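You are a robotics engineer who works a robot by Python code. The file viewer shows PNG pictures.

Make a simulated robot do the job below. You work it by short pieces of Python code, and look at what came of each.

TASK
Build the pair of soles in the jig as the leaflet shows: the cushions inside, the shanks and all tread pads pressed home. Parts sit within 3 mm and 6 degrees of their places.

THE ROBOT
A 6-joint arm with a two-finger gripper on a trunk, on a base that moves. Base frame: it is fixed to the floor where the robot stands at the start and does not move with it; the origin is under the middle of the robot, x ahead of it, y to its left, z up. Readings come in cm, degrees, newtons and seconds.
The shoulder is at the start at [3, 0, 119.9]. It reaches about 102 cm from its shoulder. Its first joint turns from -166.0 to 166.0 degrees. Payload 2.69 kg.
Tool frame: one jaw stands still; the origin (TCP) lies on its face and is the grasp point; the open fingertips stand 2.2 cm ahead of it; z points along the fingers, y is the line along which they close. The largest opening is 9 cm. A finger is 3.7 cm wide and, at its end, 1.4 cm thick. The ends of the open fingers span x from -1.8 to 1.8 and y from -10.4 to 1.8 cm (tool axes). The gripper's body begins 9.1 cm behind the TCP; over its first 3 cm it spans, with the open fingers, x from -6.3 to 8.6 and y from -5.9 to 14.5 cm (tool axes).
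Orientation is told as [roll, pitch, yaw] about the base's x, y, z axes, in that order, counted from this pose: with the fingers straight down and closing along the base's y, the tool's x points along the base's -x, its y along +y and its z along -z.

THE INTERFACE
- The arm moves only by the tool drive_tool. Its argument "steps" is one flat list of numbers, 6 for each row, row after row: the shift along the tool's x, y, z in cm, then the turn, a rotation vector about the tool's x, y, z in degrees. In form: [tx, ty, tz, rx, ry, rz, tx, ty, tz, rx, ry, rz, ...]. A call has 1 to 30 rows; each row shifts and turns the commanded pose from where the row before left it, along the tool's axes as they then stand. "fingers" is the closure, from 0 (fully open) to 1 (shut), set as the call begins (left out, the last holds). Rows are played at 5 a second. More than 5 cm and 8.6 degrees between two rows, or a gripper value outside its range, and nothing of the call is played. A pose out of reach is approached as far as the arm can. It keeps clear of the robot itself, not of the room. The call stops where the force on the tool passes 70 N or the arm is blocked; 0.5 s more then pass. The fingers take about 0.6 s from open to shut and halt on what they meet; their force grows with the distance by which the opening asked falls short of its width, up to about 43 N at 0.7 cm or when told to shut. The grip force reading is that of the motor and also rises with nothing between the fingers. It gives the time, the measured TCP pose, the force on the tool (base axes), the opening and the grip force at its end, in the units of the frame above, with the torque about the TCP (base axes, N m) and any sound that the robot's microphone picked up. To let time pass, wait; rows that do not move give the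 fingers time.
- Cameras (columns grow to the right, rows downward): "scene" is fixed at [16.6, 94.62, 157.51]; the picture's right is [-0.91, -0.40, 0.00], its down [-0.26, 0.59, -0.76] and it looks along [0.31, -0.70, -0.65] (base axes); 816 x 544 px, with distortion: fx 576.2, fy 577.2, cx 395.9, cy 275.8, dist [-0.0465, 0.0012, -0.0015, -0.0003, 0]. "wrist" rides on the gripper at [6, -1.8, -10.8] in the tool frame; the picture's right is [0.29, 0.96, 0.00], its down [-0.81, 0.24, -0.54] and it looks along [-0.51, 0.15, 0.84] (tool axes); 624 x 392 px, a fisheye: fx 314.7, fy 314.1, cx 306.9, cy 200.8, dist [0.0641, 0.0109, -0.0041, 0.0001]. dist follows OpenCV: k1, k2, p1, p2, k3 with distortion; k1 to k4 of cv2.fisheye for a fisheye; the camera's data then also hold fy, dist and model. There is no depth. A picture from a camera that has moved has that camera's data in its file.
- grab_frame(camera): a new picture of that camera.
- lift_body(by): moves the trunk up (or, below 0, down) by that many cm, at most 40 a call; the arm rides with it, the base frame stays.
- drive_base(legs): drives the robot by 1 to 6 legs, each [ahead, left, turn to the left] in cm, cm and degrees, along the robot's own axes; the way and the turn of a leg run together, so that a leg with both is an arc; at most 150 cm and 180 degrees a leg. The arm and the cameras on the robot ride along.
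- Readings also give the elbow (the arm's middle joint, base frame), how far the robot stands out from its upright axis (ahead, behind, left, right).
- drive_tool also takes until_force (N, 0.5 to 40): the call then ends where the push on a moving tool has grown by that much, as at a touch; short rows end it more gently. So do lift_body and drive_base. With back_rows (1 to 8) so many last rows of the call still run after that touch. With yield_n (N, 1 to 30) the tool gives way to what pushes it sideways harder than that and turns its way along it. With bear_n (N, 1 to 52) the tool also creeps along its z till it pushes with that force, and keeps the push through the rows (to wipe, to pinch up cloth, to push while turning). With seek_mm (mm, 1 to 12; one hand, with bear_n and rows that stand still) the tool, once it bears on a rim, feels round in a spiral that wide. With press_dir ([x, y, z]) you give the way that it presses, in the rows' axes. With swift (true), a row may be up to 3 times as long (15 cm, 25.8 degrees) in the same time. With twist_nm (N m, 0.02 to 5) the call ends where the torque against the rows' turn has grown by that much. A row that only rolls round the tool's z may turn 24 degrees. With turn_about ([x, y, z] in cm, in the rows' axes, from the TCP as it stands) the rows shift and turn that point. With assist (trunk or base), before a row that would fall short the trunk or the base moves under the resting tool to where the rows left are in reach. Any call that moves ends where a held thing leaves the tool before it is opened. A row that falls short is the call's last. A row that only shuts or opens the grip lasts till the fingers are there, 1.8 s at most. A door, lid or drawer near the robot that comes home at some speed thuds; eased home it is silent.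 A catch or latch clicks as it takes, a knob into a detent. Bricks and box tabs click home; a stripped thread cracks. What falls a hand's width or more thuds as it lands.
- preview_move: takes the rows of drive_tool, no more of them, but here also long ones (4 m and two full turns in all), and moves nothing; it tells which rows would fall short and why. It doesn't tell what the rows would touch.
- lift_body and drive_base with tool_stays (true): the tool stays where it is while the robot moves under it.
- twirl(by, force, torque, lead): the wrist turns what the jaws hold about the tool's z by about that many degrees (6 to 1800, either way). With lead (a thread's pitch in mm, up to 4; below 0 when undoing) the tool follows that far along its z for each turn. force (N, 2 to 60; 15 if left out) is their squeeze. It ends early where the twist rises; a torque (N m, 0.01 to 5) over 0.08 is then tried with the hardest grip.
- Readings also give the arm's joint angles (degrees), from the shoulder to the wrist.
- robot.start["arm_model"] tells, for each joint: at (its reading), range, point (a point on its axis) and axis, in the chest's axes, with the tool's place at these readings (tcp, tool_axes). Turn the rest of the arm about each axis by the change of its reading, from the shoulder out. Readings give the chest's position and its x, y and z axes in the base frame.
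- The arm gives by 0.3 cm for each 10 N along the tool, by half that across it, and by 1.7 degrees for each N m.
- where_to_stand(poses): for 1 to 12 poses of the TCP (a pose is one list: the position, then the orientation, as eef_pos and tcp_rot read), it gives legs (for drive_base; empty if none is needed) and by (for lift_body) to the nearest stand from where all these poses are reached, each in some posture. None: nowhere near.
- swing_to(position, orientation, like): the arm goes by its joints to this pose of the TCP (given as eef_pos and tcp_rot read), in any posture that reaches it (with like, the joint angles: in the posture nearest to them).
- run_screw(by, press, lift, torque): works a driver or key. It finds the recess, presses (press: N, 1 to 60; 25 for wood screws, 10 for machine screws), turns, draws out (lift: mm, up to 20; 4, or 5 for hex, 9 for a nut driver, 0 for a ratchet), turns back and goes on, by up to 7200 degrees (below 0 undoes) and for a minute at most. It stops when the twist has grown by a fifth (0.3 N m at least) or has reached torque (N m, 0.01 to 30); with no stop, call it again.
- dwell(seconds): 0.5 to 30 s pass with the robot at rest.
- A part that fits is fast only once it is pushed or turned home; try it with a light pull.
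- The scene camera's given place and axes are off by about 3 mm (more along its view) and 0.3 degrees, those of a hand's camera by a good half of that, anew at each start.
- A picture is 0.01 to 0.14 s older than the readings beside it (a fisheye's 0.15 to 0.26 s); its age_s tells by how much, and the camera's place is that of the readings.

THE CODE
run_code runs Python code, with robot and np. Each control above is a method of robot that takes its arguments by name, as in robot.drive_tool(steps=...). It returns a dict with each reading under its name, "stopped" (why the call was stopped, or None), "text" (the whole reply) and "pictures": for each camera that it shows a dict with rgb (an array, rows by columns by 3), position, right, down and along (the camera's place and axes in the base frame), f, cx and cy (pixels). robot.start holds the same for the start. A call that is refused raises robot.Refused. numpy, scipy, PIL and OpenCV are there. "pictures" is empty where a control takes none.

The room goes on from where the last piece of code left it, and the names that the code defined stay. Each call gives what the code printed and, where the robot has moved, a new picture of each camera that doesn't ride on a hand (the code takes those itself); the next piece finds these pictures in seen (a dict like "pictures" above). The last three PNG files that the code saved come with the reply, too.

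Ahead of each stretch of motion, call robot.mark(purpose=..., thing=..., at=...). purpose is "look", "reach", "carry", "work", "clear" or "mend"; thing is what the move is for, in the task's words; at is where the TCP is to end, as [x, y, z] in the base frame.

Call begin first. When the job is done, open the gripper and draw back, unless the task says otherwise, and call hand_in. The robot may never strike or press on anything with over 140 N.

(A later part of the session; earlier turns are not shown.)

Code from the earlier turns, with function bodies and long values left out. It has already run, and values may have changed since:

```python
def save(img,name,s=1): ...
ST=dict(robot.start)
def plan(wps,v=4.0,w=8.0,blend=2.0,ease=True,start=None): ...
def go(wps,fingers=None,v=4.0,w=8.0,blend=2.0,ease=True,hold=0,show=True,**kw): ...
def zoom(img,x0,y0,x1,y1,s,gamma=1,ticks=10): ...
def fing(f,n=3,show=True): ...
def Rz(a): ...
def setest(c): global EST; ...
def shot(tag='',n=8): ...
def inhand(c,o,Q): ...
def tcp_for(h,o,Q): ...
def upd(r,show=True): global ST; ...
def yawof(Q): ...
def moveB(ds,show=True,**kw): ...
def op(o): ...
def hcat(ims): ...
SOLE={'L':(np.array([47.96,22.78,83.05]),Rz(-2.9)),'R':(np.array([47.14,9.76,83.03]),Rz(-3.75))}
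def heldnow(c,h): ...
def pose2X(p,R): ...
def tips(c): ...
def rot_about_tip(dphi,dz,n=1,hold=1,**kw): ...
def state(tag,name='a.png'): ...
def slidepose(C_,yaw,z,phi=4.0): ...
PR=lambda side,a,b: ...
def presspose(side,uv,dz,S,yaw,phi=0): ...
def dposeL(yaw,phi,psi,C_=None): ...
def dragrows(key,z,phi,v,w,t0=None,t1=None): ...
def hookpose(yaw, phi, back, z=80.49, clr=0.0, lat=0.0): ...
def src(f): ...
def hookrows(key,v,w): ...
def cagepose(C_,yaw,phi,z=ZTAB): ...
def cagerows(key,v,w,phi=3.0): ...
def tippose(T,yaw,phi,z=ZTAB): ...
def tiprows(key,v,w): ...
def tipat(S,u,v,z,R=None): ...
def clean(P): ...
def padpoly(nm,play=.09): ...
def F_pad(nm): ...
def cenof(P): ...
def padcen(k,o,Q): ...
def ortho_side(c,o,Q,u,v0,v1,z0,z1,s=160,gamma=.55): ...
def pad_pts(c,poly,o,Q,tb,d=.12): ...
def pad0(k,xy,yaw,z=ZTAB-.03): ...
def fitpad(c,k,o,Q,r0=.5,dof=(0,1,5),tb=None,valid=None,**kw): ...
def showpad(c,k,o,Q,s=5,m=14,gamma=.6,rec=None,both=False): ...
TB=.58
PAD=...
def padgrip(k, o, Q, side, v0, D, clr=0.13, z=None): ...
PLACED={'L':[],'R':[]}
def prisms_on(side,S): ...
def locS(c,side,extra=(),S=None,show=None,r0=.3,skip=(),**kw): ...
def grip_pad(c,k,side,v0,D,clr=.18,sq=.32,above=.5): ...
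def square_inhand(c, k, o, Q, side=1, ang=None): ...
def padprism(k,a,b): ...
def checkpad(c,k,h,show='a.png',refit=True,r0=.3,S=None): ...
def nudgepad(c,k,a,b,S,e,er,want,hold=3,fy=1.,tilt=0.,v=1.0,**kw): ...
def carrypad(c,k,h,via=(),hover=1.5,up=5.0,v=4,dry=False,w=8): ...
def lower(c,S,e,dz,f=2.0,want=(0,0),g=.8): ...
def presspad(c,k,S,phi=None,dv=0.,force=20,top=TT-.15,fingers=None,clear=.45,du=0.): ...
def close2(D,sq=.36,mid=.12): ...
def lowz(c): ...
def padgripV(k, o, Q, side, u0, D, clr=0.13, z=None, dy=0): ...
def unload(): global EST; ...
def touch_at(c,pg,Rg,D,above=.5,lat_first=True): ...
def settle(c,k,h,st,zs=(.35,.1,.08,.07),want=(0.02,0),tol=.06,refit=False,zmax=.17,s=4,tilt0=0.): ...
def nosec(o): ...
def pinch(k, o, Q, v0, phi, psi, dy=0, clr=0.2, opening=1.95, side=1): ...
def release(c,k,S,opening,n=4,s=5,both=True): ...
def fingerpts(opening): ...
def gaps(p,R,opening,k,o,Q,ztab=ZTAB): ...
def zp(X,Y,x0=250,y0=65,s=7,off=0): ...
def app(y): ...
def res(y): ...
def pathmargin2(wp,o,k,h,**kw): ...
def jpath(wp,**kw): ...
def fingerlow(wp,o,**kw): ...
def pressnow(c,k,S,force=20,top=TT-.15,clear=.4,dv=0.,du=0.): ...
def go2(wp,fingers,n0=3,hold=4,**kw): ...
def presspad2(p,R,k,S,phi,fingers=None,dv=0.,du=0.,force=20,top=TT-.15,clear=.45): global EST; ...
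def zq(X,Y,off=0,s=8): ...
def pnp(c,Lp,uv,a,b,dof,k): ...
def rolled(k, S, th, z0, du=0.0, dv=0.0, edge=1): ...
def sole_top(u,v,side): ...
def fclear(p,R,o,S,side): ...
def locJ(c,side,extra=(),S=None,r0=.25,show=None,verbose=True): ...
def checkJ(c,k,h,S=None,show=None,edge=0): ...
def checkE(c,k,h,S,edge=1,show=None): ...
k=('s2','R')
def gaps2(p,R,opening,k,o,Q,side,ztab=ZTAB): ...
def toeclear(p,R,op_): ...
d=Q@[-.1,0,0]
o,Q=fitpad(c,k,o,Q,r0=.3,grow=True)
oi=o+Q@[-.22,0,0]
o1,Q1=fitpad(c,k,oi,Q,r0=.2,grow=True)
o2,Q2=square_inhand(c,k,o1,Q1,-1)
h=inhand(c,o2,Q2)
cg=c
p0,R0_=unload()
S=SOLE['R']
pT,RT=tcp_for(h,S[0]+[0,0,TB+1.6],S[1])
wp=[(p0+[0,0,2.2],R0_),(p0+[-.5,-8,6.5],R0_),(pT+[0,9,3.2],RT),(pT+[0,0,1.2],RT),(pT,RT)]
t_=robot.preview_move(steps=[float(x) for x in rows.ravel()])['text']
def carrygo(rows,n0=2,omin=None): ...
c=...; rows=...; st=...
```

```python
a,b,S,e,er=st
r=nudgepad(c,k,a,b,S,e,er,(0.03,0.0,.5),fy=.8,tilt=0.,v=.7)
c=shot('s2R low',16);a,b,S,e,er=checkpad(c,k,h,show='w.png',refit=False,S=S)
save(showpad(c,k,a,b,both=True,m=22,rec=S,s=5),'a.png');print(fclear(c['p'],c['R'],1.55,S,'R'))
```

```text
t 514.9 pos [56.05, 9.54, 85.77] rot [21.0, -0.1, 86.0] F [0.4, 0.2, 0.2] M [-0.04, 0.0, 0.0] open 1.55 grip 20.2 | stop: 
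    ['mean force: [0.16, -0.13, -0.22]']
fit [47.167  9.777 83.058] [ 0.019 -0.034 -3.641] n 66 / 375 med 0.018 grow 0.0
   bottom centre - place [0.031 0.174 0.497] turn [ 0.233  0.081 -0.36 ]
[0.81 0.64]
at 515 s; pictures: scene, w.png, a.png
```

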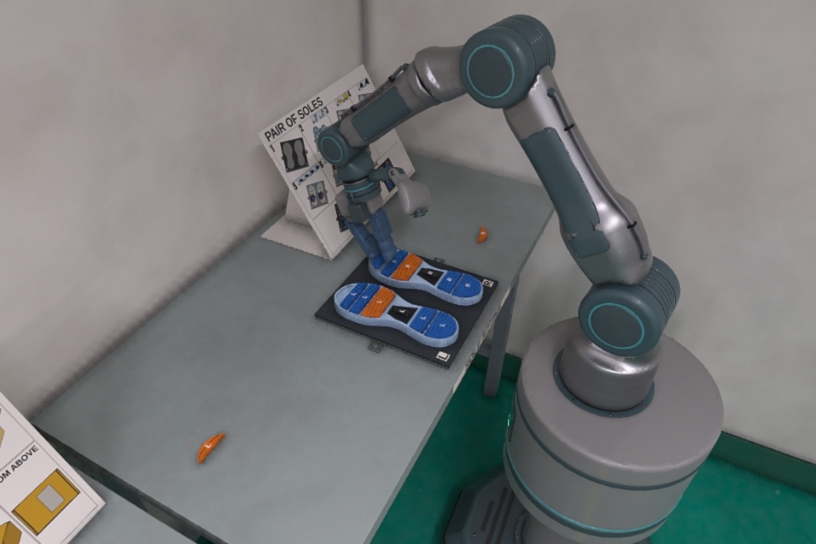

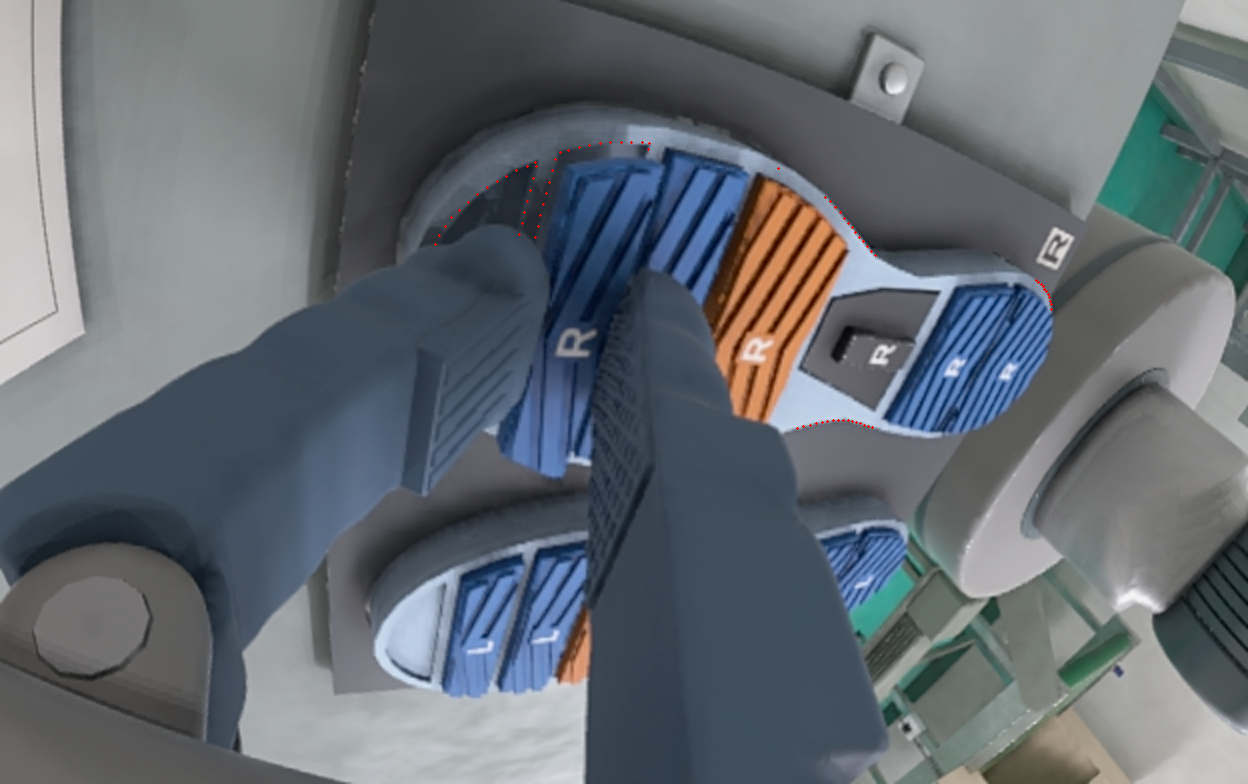

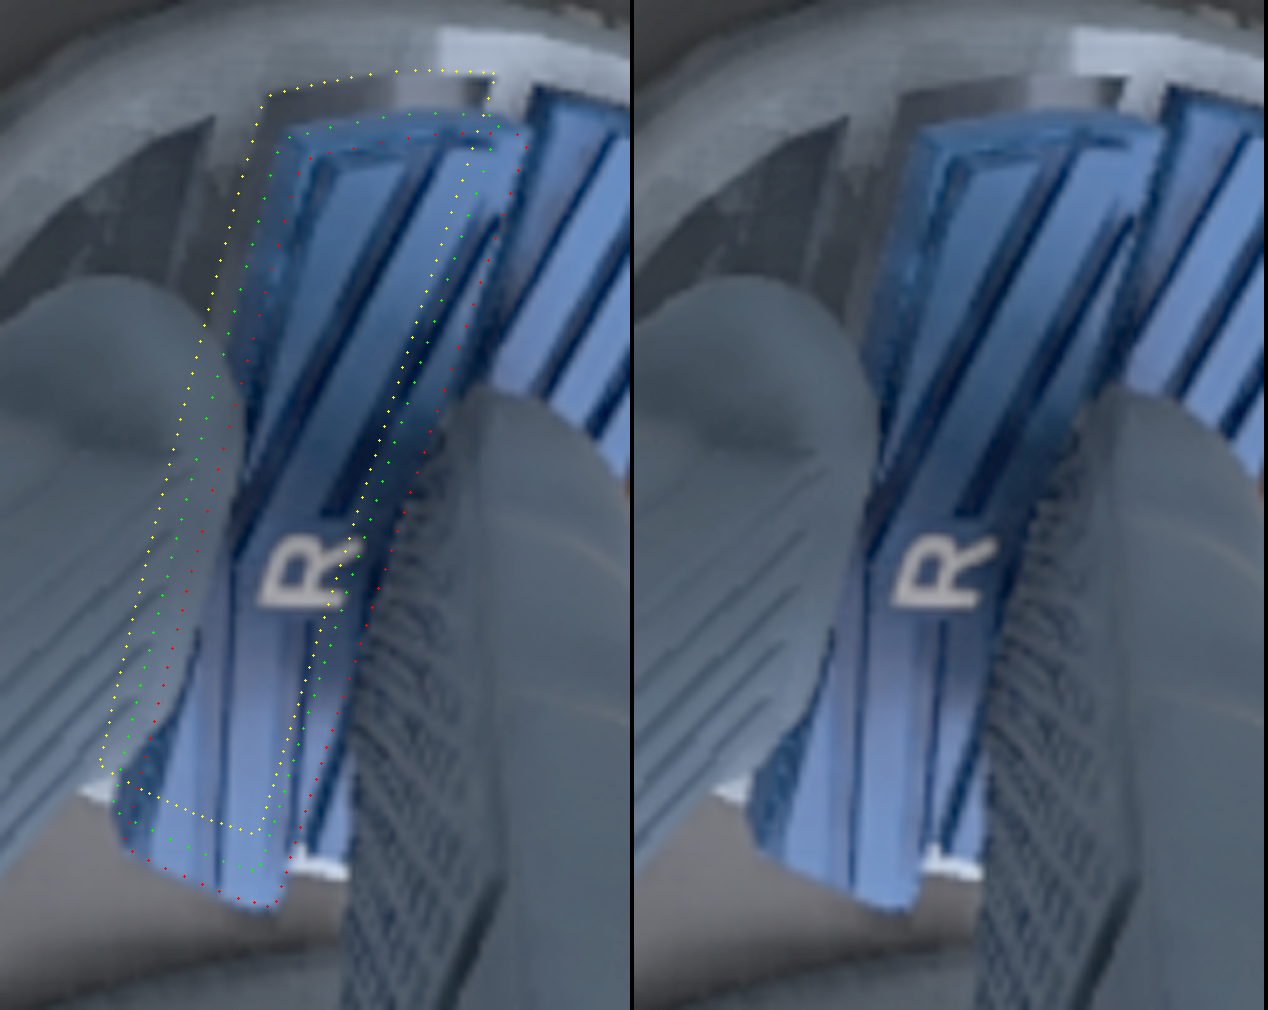

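```python
r=nudgepad(c,k,a,b,S,e,er,(0.02,0.03,.12),fy=.7,tilt=0.,v=.25)
c=shot('s2R low2',16);a,b,S,e,er=checkpad(c,k,h,show=None,refit=False,S=S)
save(showpad(c,k,a,b,both=True,m=22,rec=S,s=5,gamma=.5),'a.png');print(fclear(c['p'],c['R'],1.55,S,'R'))
```

```text
t 516.0 pos [56.07, 9.5, 85.26] rot [21.1, -0.2, 86.5] F [-0.3, -0.5, 0.1] M [-0.01, -0.03, 0.0] open 1.55 grip 19.7 | stop: 
    ['mean force: [0.01, 0.08, -0.24]']
fit [47.26   9.78  83.005] [ 0.016 -0.07  -3.655] n 51 / 375 med 0.019 grow 0.0
   bottom centre - place [-0.058  0.06   0.041] turn [0.273 0.196 0.122]
[0.35 0.18]
at 516 s; pictures: scene, a.png
```

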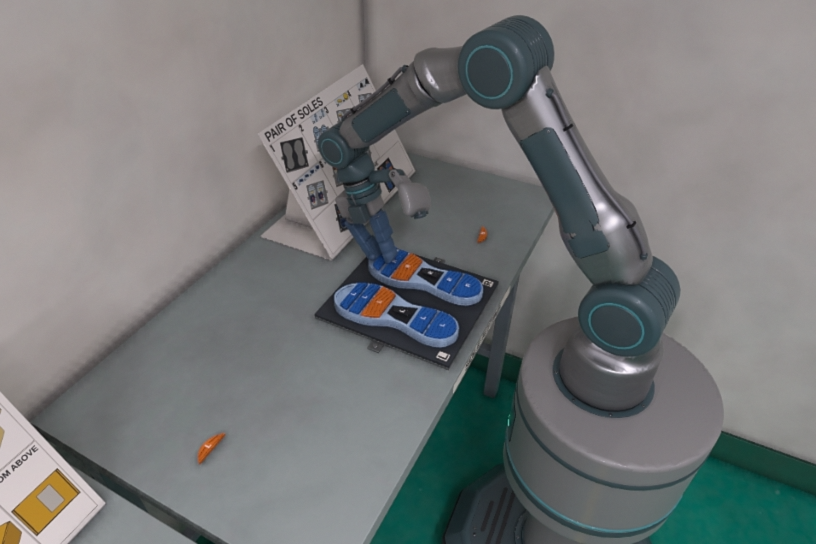

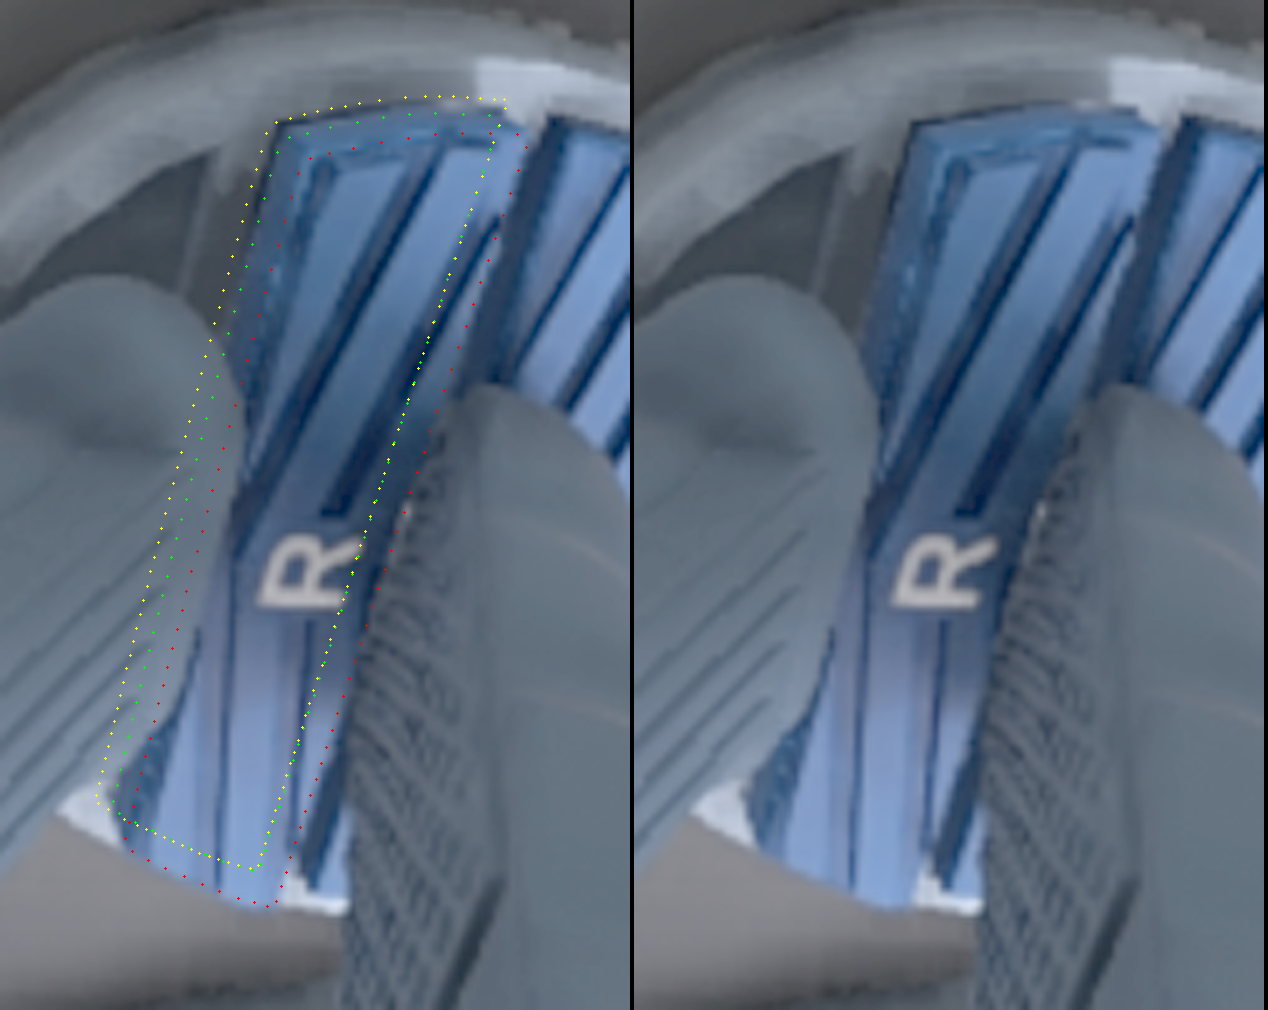

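```python
setest(c);d=S[1]@[.035,-.035,0]
r=moveB([(d[0],d[1],-.02),(0,0,-.06),(0,0,0),(0,0,0),(0,0,0)])
c=shot('s2R low3',16);a,b,S,e,er=checkpad(c,k,h,show=None,refit=False,S=S)
save(showpad(c,k,a,b,both=True,m=22,rec=S,s=5,gamma=.5),'a.png')
if np.abs(e[:2]).max()<.07:
    robot.mark(purpose='clear',thing='R second strip tread pad',at=[56.1,9.5,85.2])
    c,S,d=release(c,k,S,1.95)
```

```text
t 517.1 pos [56.17, 9.43, 85.27] rot [21.1, -0.2, 86.5] F [-0.2, -0.2, -0.8] M [0.01, -0.02, -0.01] open 1.55 grip 19.7 | stop: 
    ['mean force: [-0.05, -0.08, 0.44]']
fit [47.261  9.772 83.015] [ 0.012 -0.1   -3.693] n 54 / 375 med 0.018 grow 0.0
   bottom centre - place [0.02  0.025 0.005] turn [0.278 0.221 0.16 ]
t 518.3 pos [56.17, 9.38, 85.26] rot [21.1, -0.3, 86.5] F [0.1, -0.2, 0.8] M [0.0, -0.06, 0.01] open 1.91 grip 0.0 | stop: 
    ['mean force: [-0.25, -0.36, 0.22]']
   lies off by [ 0.01 -0.03] -0.2
at 518 s; pictures: scene, a.png, b.png
```

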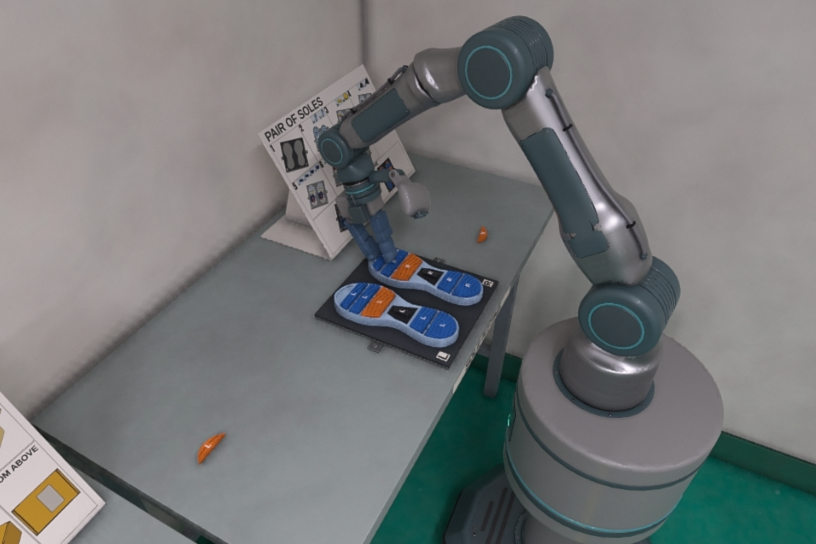

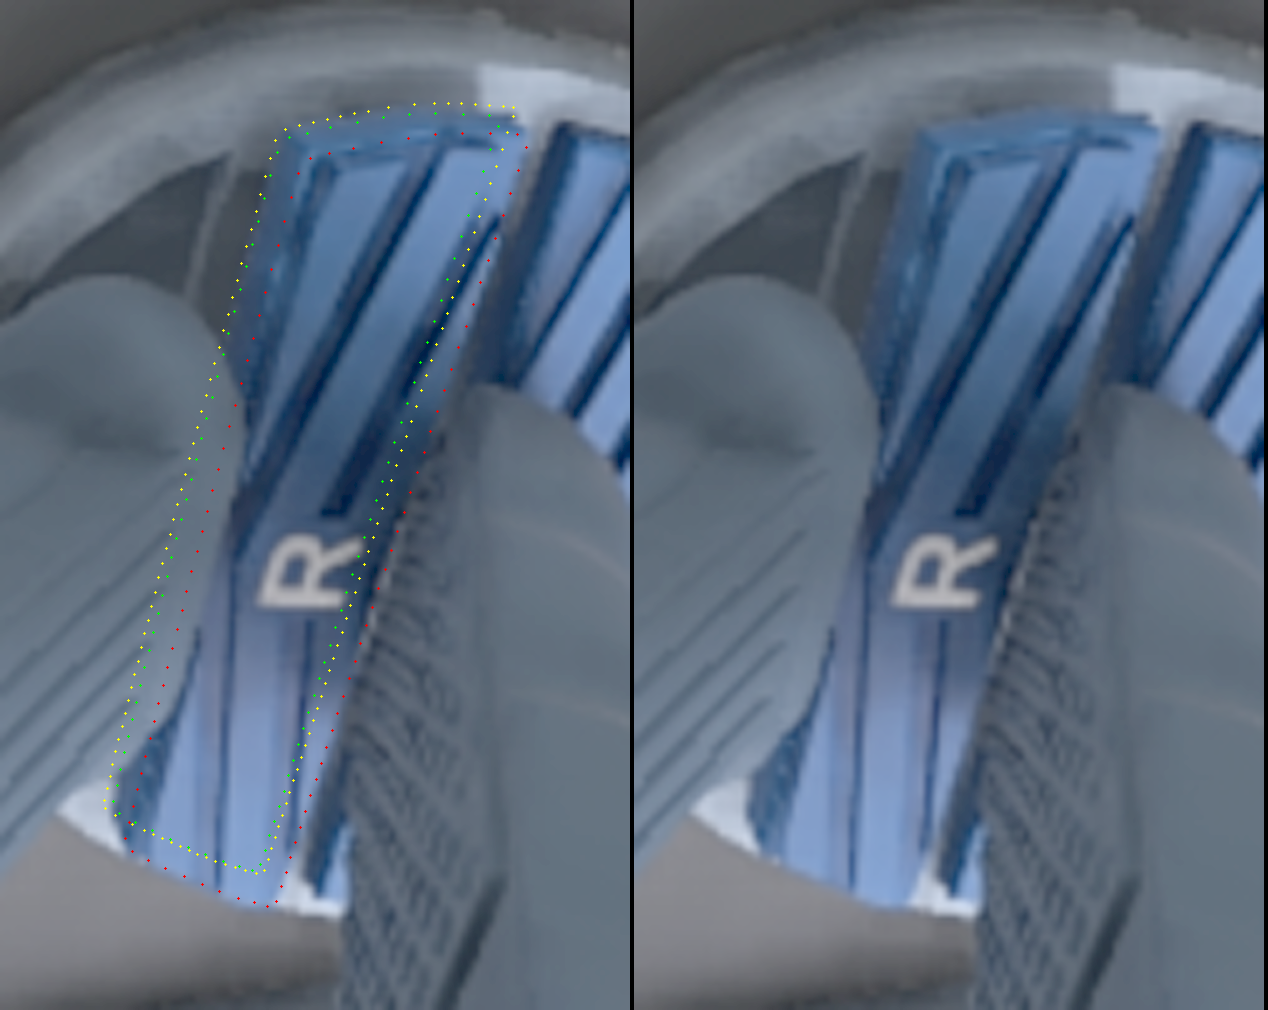

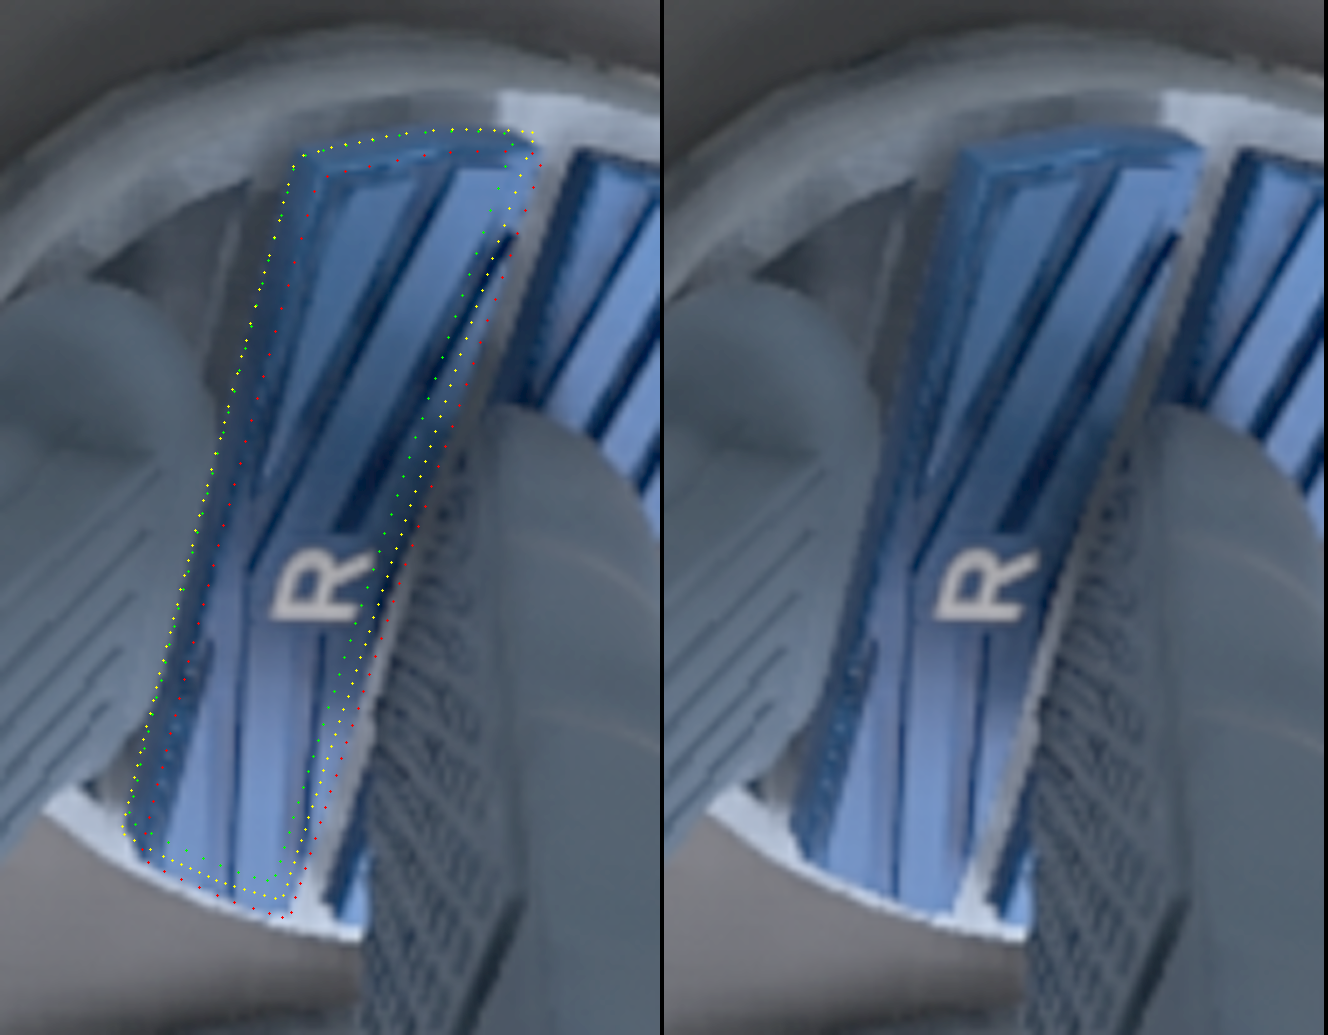

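```python
c,sn=presspad(c,k,S,phi=15)
if sn: PLACED['R'].append('s2');SOLE['R']=(np.array([47.25,9.78,83.02]),Rz(-3.7))
save(c['rgb'],'w.png',2)
```

```text
t 519.5 pos [56.91, 9.51, 86.1] rot [14.8, 0.0, 86.5] F [0.3, 1.6, 0.2] M [-0.01, -0.02, -0.01] open 1.91 grip 0.1 | stop: 
t 521.1 pos [57.08, 9.5, 85.79] rot [15.0, 0.2, 86.3] F [-3.4, 0.3, 18.0] M [-0.07, 0.18, -0.04] open 1.91 grip 0.0 | stop: 
    ['mean force: [-2.27, 0.86, 15.76]']
   tip in sole frame [9.23 0.24 0.76] no snap
at 521 s; pictures: scene, w.png
```

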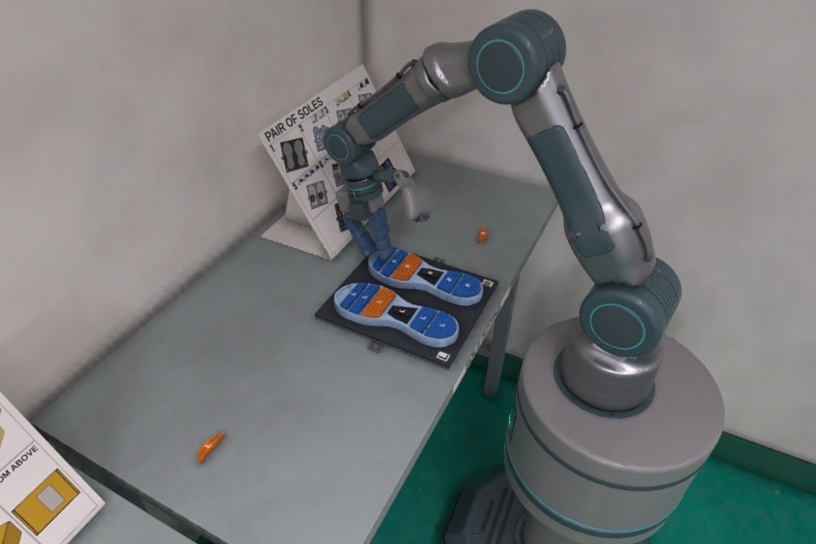

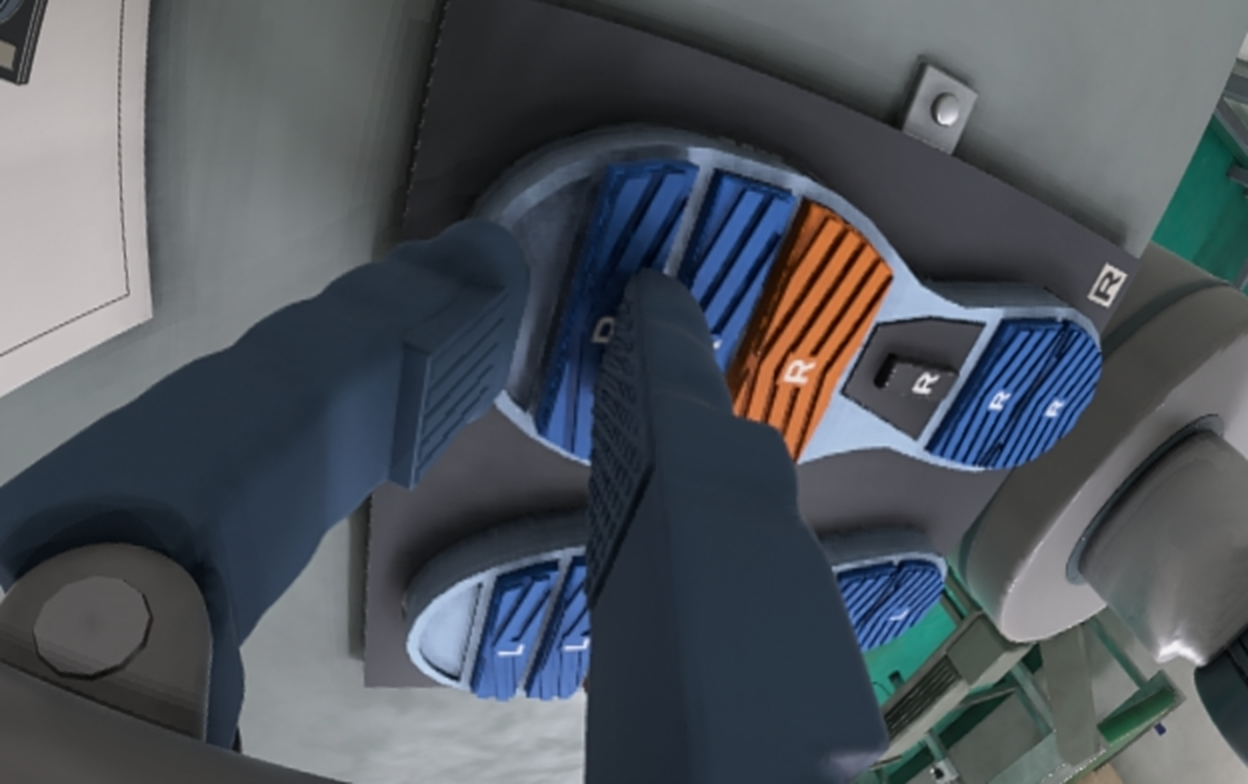

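```python
c=shot('s2R pressed b',24)
S=locS(c,'R',padprism(k,S[0]+[0,0,TB],S[1]),S=S)
o,Q=S[0]+S[1][:,2]*(TB),S[1];ce3=np.r_[cenof(PAD[k]),0]
for z in (0,-.15):
    o3,Q3=fitpad(c,k,o+[0,0,z],Q,r0=.25,grow=True);print(z,(S[1].T@(o3+Q3@ce3-o-Q@ce3)).round(2),yawof(Q.T@Q3))
save(showpad(c,k,o,Q,both=True,m=18,rec=S,s=7,gamma=.45),'a.png')
```

```text
fit [47.176  9.899 83.053] [ 0.057 -0.116 -3.969] n 61 / 375 med 0.018 grow 0.0
fit [56.526  9.389 83.652] [ 0.057 -0.117 -3.728] n 104 / 158 med 0.011 grow -0.035
0 [ 0.23 -0.07 -0.  ] 0.24065006704966926
fit [56.469  9.461 83.502] [ 0.057 -0.117 -3.705] n 105 / 158 med 0.013 grow -0.012
-0.15 [ 0.17 -0.   -0.15] 0.2640314365569409
at 521 s; pictures: a.png
```

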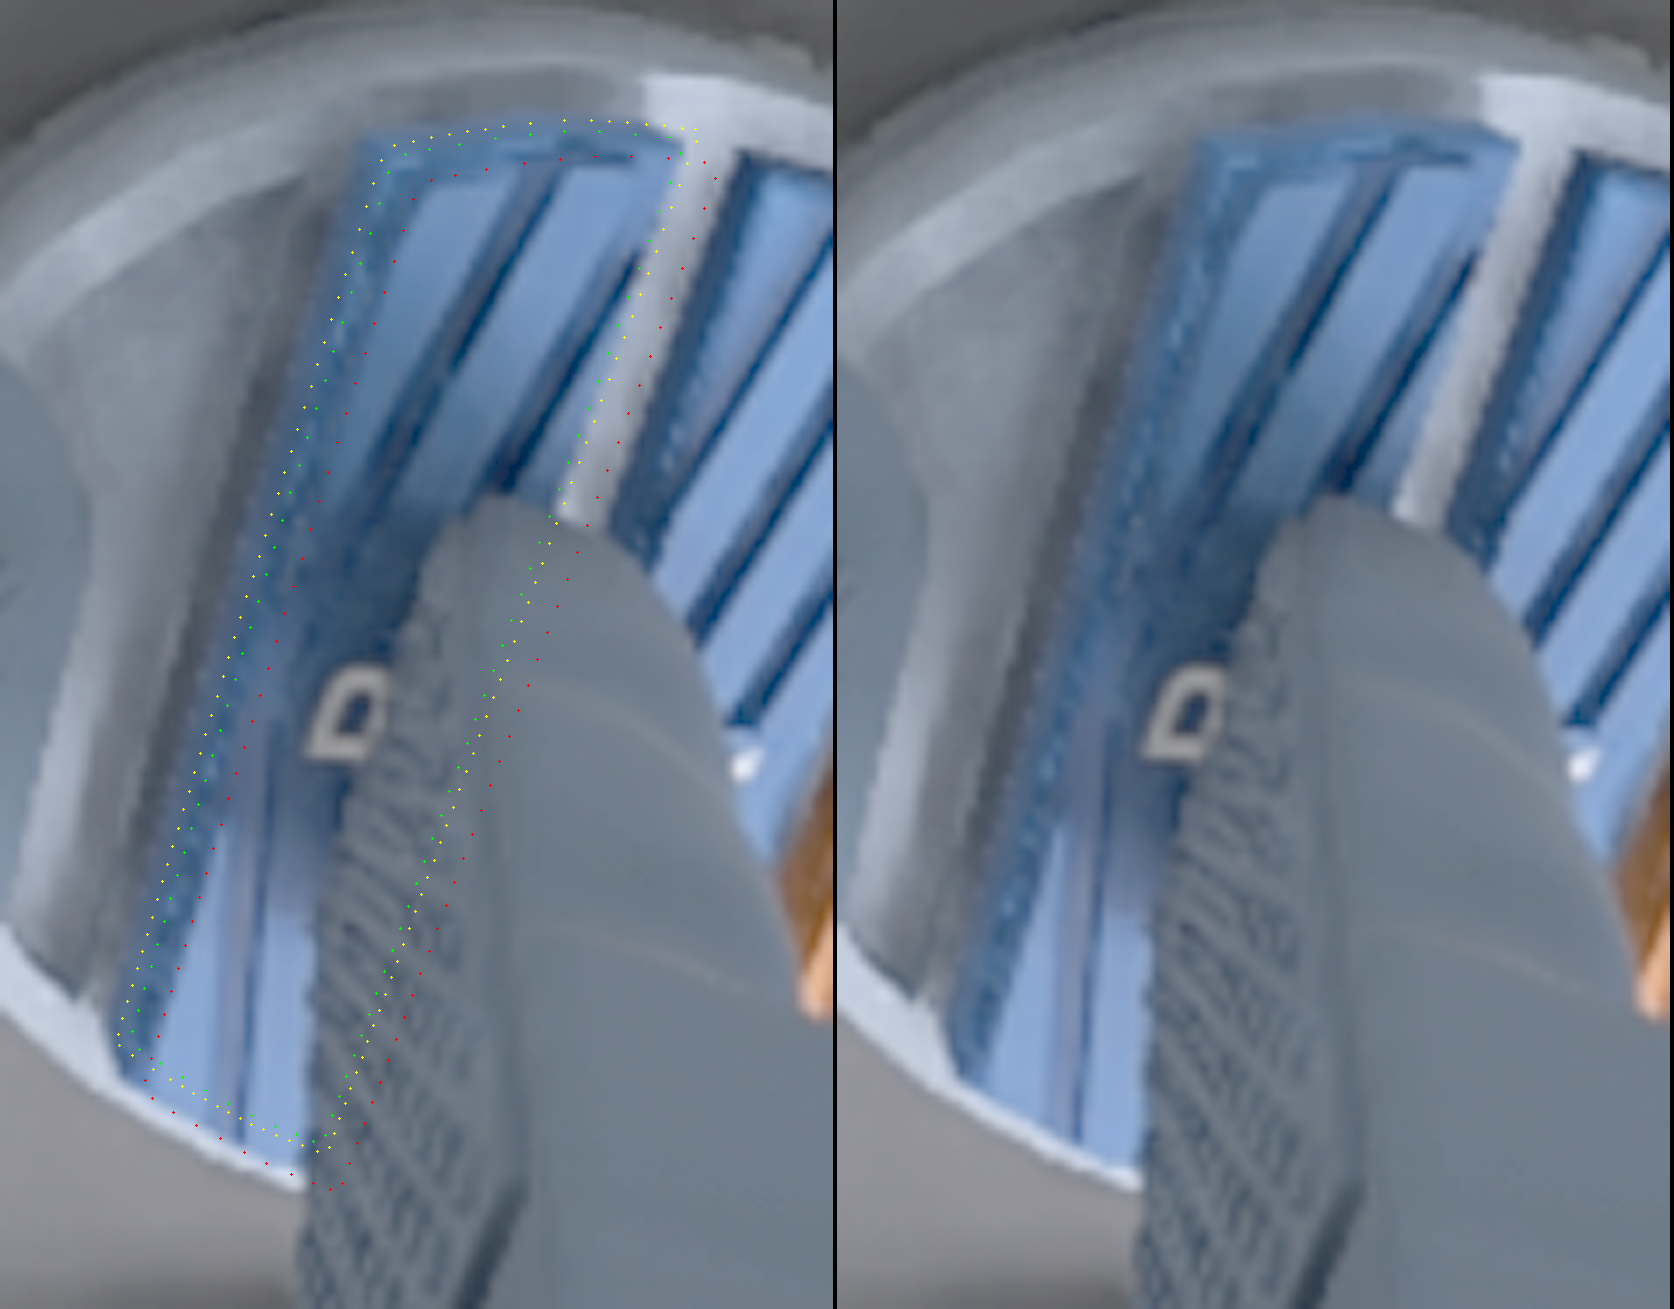

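```python
p,R=unload()
pT,RT=tcp_for(h,S[0]+S[1]@[.05,-.05,TB+.03],S[1])
robot.mark(purpose='mend',thing='R second strip tread pad',at=[float(x) for x in pT.round(1)])
p_=c['p'];EST=(p_-[0,0,.03*ST['wrist_force'][2]],c['R'],ST)
wp=[(p_+[0,0,.45],c['R']),(pT+[0,0,.9],RT),(pT+[0,0,.6],RT)]
r=go(wp,v=.8,w=4,blend=.15,hold=3)
c=shot('s2R straddle',16);S=locS(c,'R',padprism(k,S[0]+[0,0,TB],S[1]),S=S)
o,Q=S[0]+S[1][:,2]*(TB-.05),S[1]
o3,Q3=fitpad(c,k,o+Q@[.15,0,0],Q,r0=.25,grow=True);print((S[1].T@(o3+Q3@ce3-o-Q@ce3)).round(2),yawof(Q.T@Q3))
a,b=heldnow(c,h);e=S[1].T@(a+b@(ce3-[0,0,TB])-S[0])-ce3;print('hand would hold it at',e)
save(showpad(c,k,o3,Q3,both=True,m=22,rec=S,s=6,gamma=.45),'a.png')
```

```text
t 522.8 pos [56.1, 9.34, 85.66] rot [20.6, 0.2, 86.4] F [0.5, -0.7, 1.4] M [-0.02, -0.01, -0.01] open 1.91 grip 0.0 | stop: 
    ['mean force: [0.28, 0.32, 0.12]']
fit [47.057  9.95  82.852] [ 0.108 -0.106 -4.745] n 50 / 375 med 0.031 grow -0.0
fit [56.49   9.528 83.4  ] [ 0.106 -0.107 -3.906] n 115 / 158 med 0.023 grow 0.013
[ 0.3   0.15 -0.  ] 0.8389359663743187
hand would hold it at [0.175 0.016 0.555]
at 523 s; pictures: scene, a.png
```

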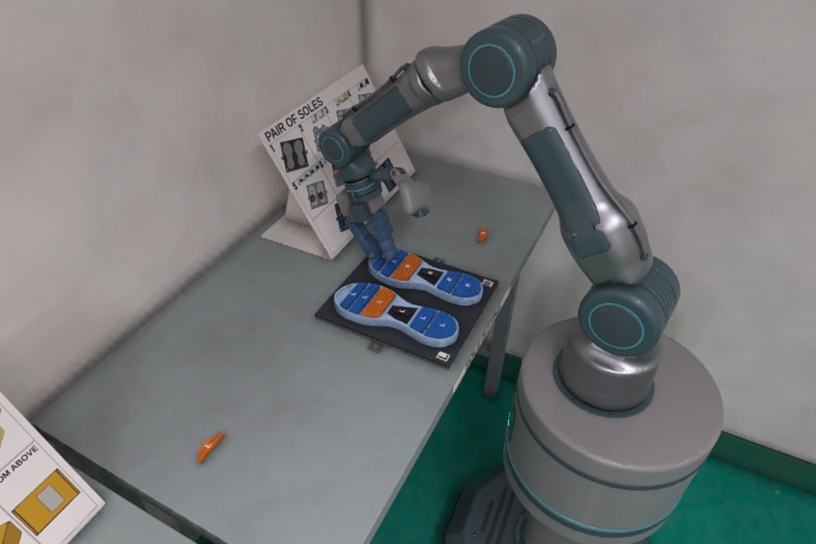

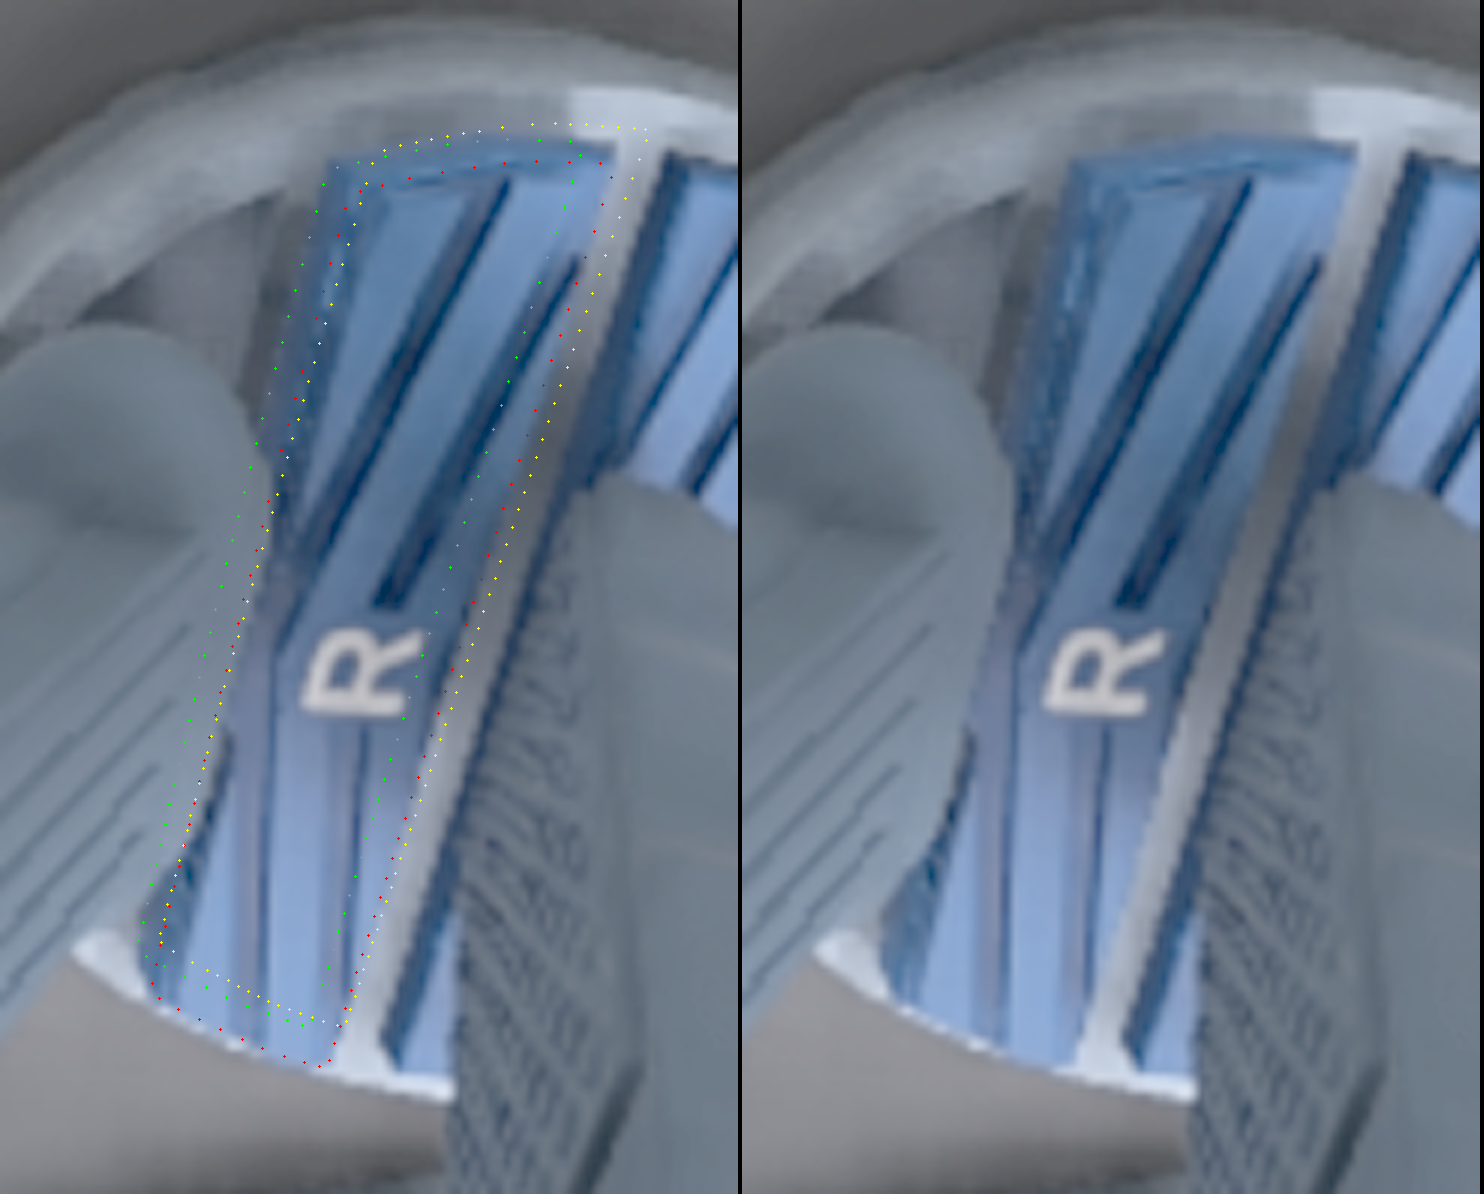

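```python
SR=(np.array([47.26,9.775,83.01]),Rz(-3.68))
for st0 in [SR,(SR[0]+[0,.1,-.1],SR[1]),(SR[0]+[-.1,0,0],SR[1])]:
    S2=locS(c,'R',padprism(k,o3,Q3),S=st0,r0=.2,dof=(0,1,2));e=S2[1].T@(a+b@(ce3-[0,0,TB])-S2[0])-ce3;print('hand',e.round(2),'pad',(S2[1].T@(o3+Q3@(ce3-[0,0,TB])-S2[0])-ce3).round(2))
S3=locJ(c,'R',padprism(k,o3,Q3),S=S2,show='w.png');e=S3[1].T@(a+b@(ce3-[0,0,TB])-S3[0])-ce3;print('hand',e.round(2))
save(hcat([showpad(c,k,o3,Q3,m=22,rec=S2,s=6,gamma=.45),showpad(c,k,o3,Q3,m=22,rec=S3,s=6,gamma=.45)]),'a.png')
```

```text
fit [47.277  9.844 83.032] [ 0.    0.   -3.68] n 39 / 375 med 0.013 grow 0.0
hand [-0.05 -0.07  0.39] pad [ 0.08  0.07 -0.21]
fit [47.274  9.855 83.018] [ 0.    0.   -3.68] n 46 / 375 med 0.013 grow 0.0
hand [-0.05 -0.08  0.41] pad [ 0.08  0.06 -0.2 ]
fit [47.275  9.844 83.032] [ 0.    0.   -3.68] n 42 / 375 med 0.015 grow 0.0
hand [-0.05 -0.07  0.39] pad [ 0.08  0.07 -0.21]
joint [47.265  9.86  83.013] [-0.01  0.04 -3.73] n 45 65 med 0.015 grow 0.01
hand [-0.04 -0.07  0.42]
at 523 s; pictures: w.png, a.png
```

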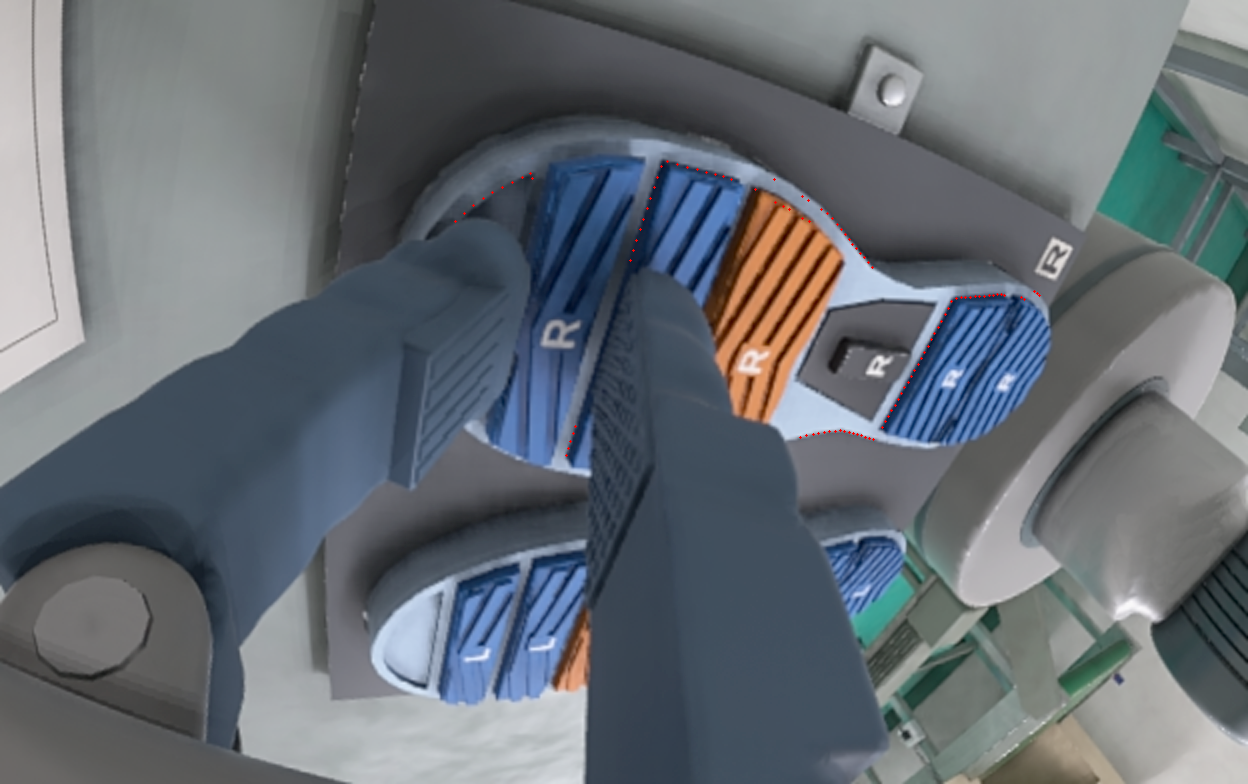

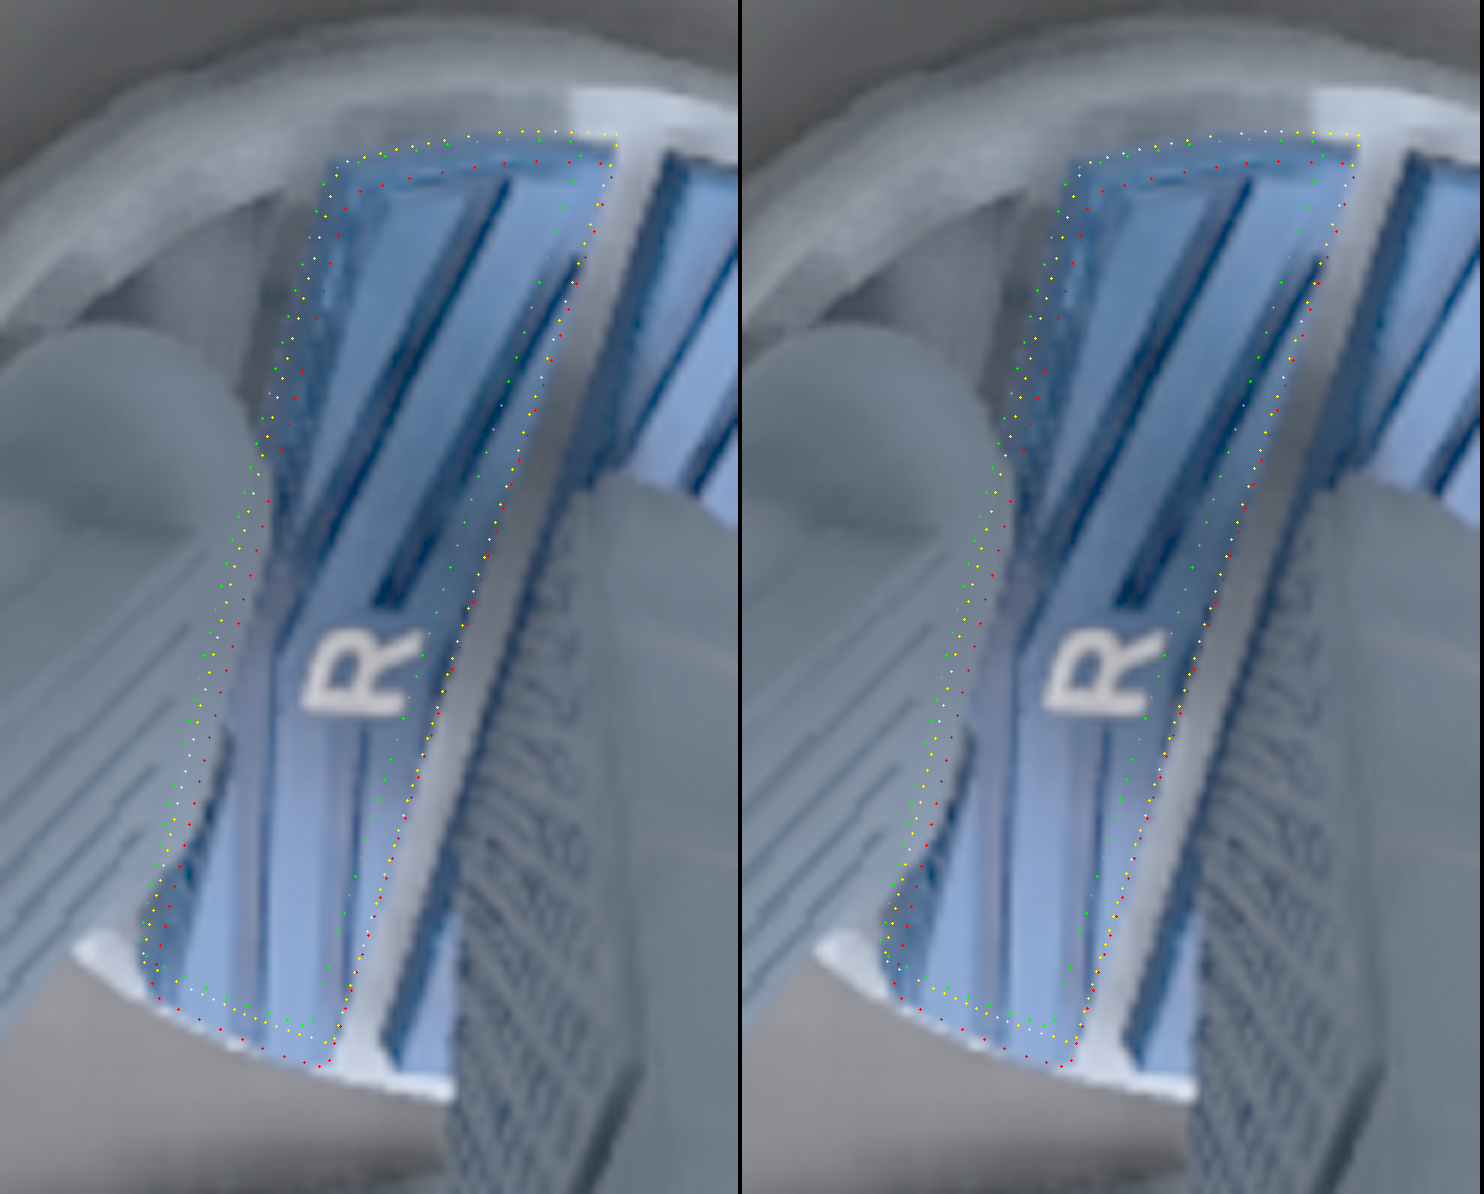

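```python
S=S3;setest(c);d=S[1]@[.02,0,0]
r=moveB([(d[0],d[1],-.13),(0,0,-.13),(0,0,-.12),(0,0,0)],until_force=2.5)
r=fing(op(1.42),4)
c=shot('s2R pushed',16);S=locJ(c,'R',padprism(k,S[0]+[0,0,TB],S[1]),S=S,r0=.2)
o,Q=S[0]+S[1][:,2]*(TB-.08),S[1]
o3,Q3=fitpad(c,k,o,Q,r0=.2,grow=True);print((S[1].T@(o3+Q3@ce3-o-Q@ce3)).round(2),yawof(Q.T@Q3))
a,b=heldnow(c,h);e=S[1].T@(a+b@(ce3-[0,0,TB])-S[0])-ce3;print('hand would hold it at',e)
save(showpad(c,k,o,Q,both=True,m=22,rec=S,s=6,gamma=.45),'a.png')
```

```text
t 523.8 pos [56.02, 9.4, 85.25] rot [20.6, 0.2, 86.4] F [0.6, -0.5, 0.0] M [0.03, 0.0, 0.0] open 1.91 grip 0.1 | stop: 
t 525.2 pos [56.19, 9.2, 85.38] rot [20.7, 0.1, 86.4] F [0.2, -0.5, 0.1] M [-0.01, -0.01, 0.0] open 1.55 grip 5.9 | stop: 
    ['mean force: [-0.01, 0.1, -0.05]']
joint [47.336  9.812 83.129] [-0.2   0.02 -3.9 ] n 54 51 med 0.014 grow 0.009
fit [56.423  9.592 83.624] [-0.202  0.023 -3.994] n 77 / 158 med 0.023 grow 0.033
[-0.05  0.19 -0.  ] -0.0926223820878483
hand would hold it at [-0.064 -0.04   0.048]
at 525 s; pictures: scene, a.png
```

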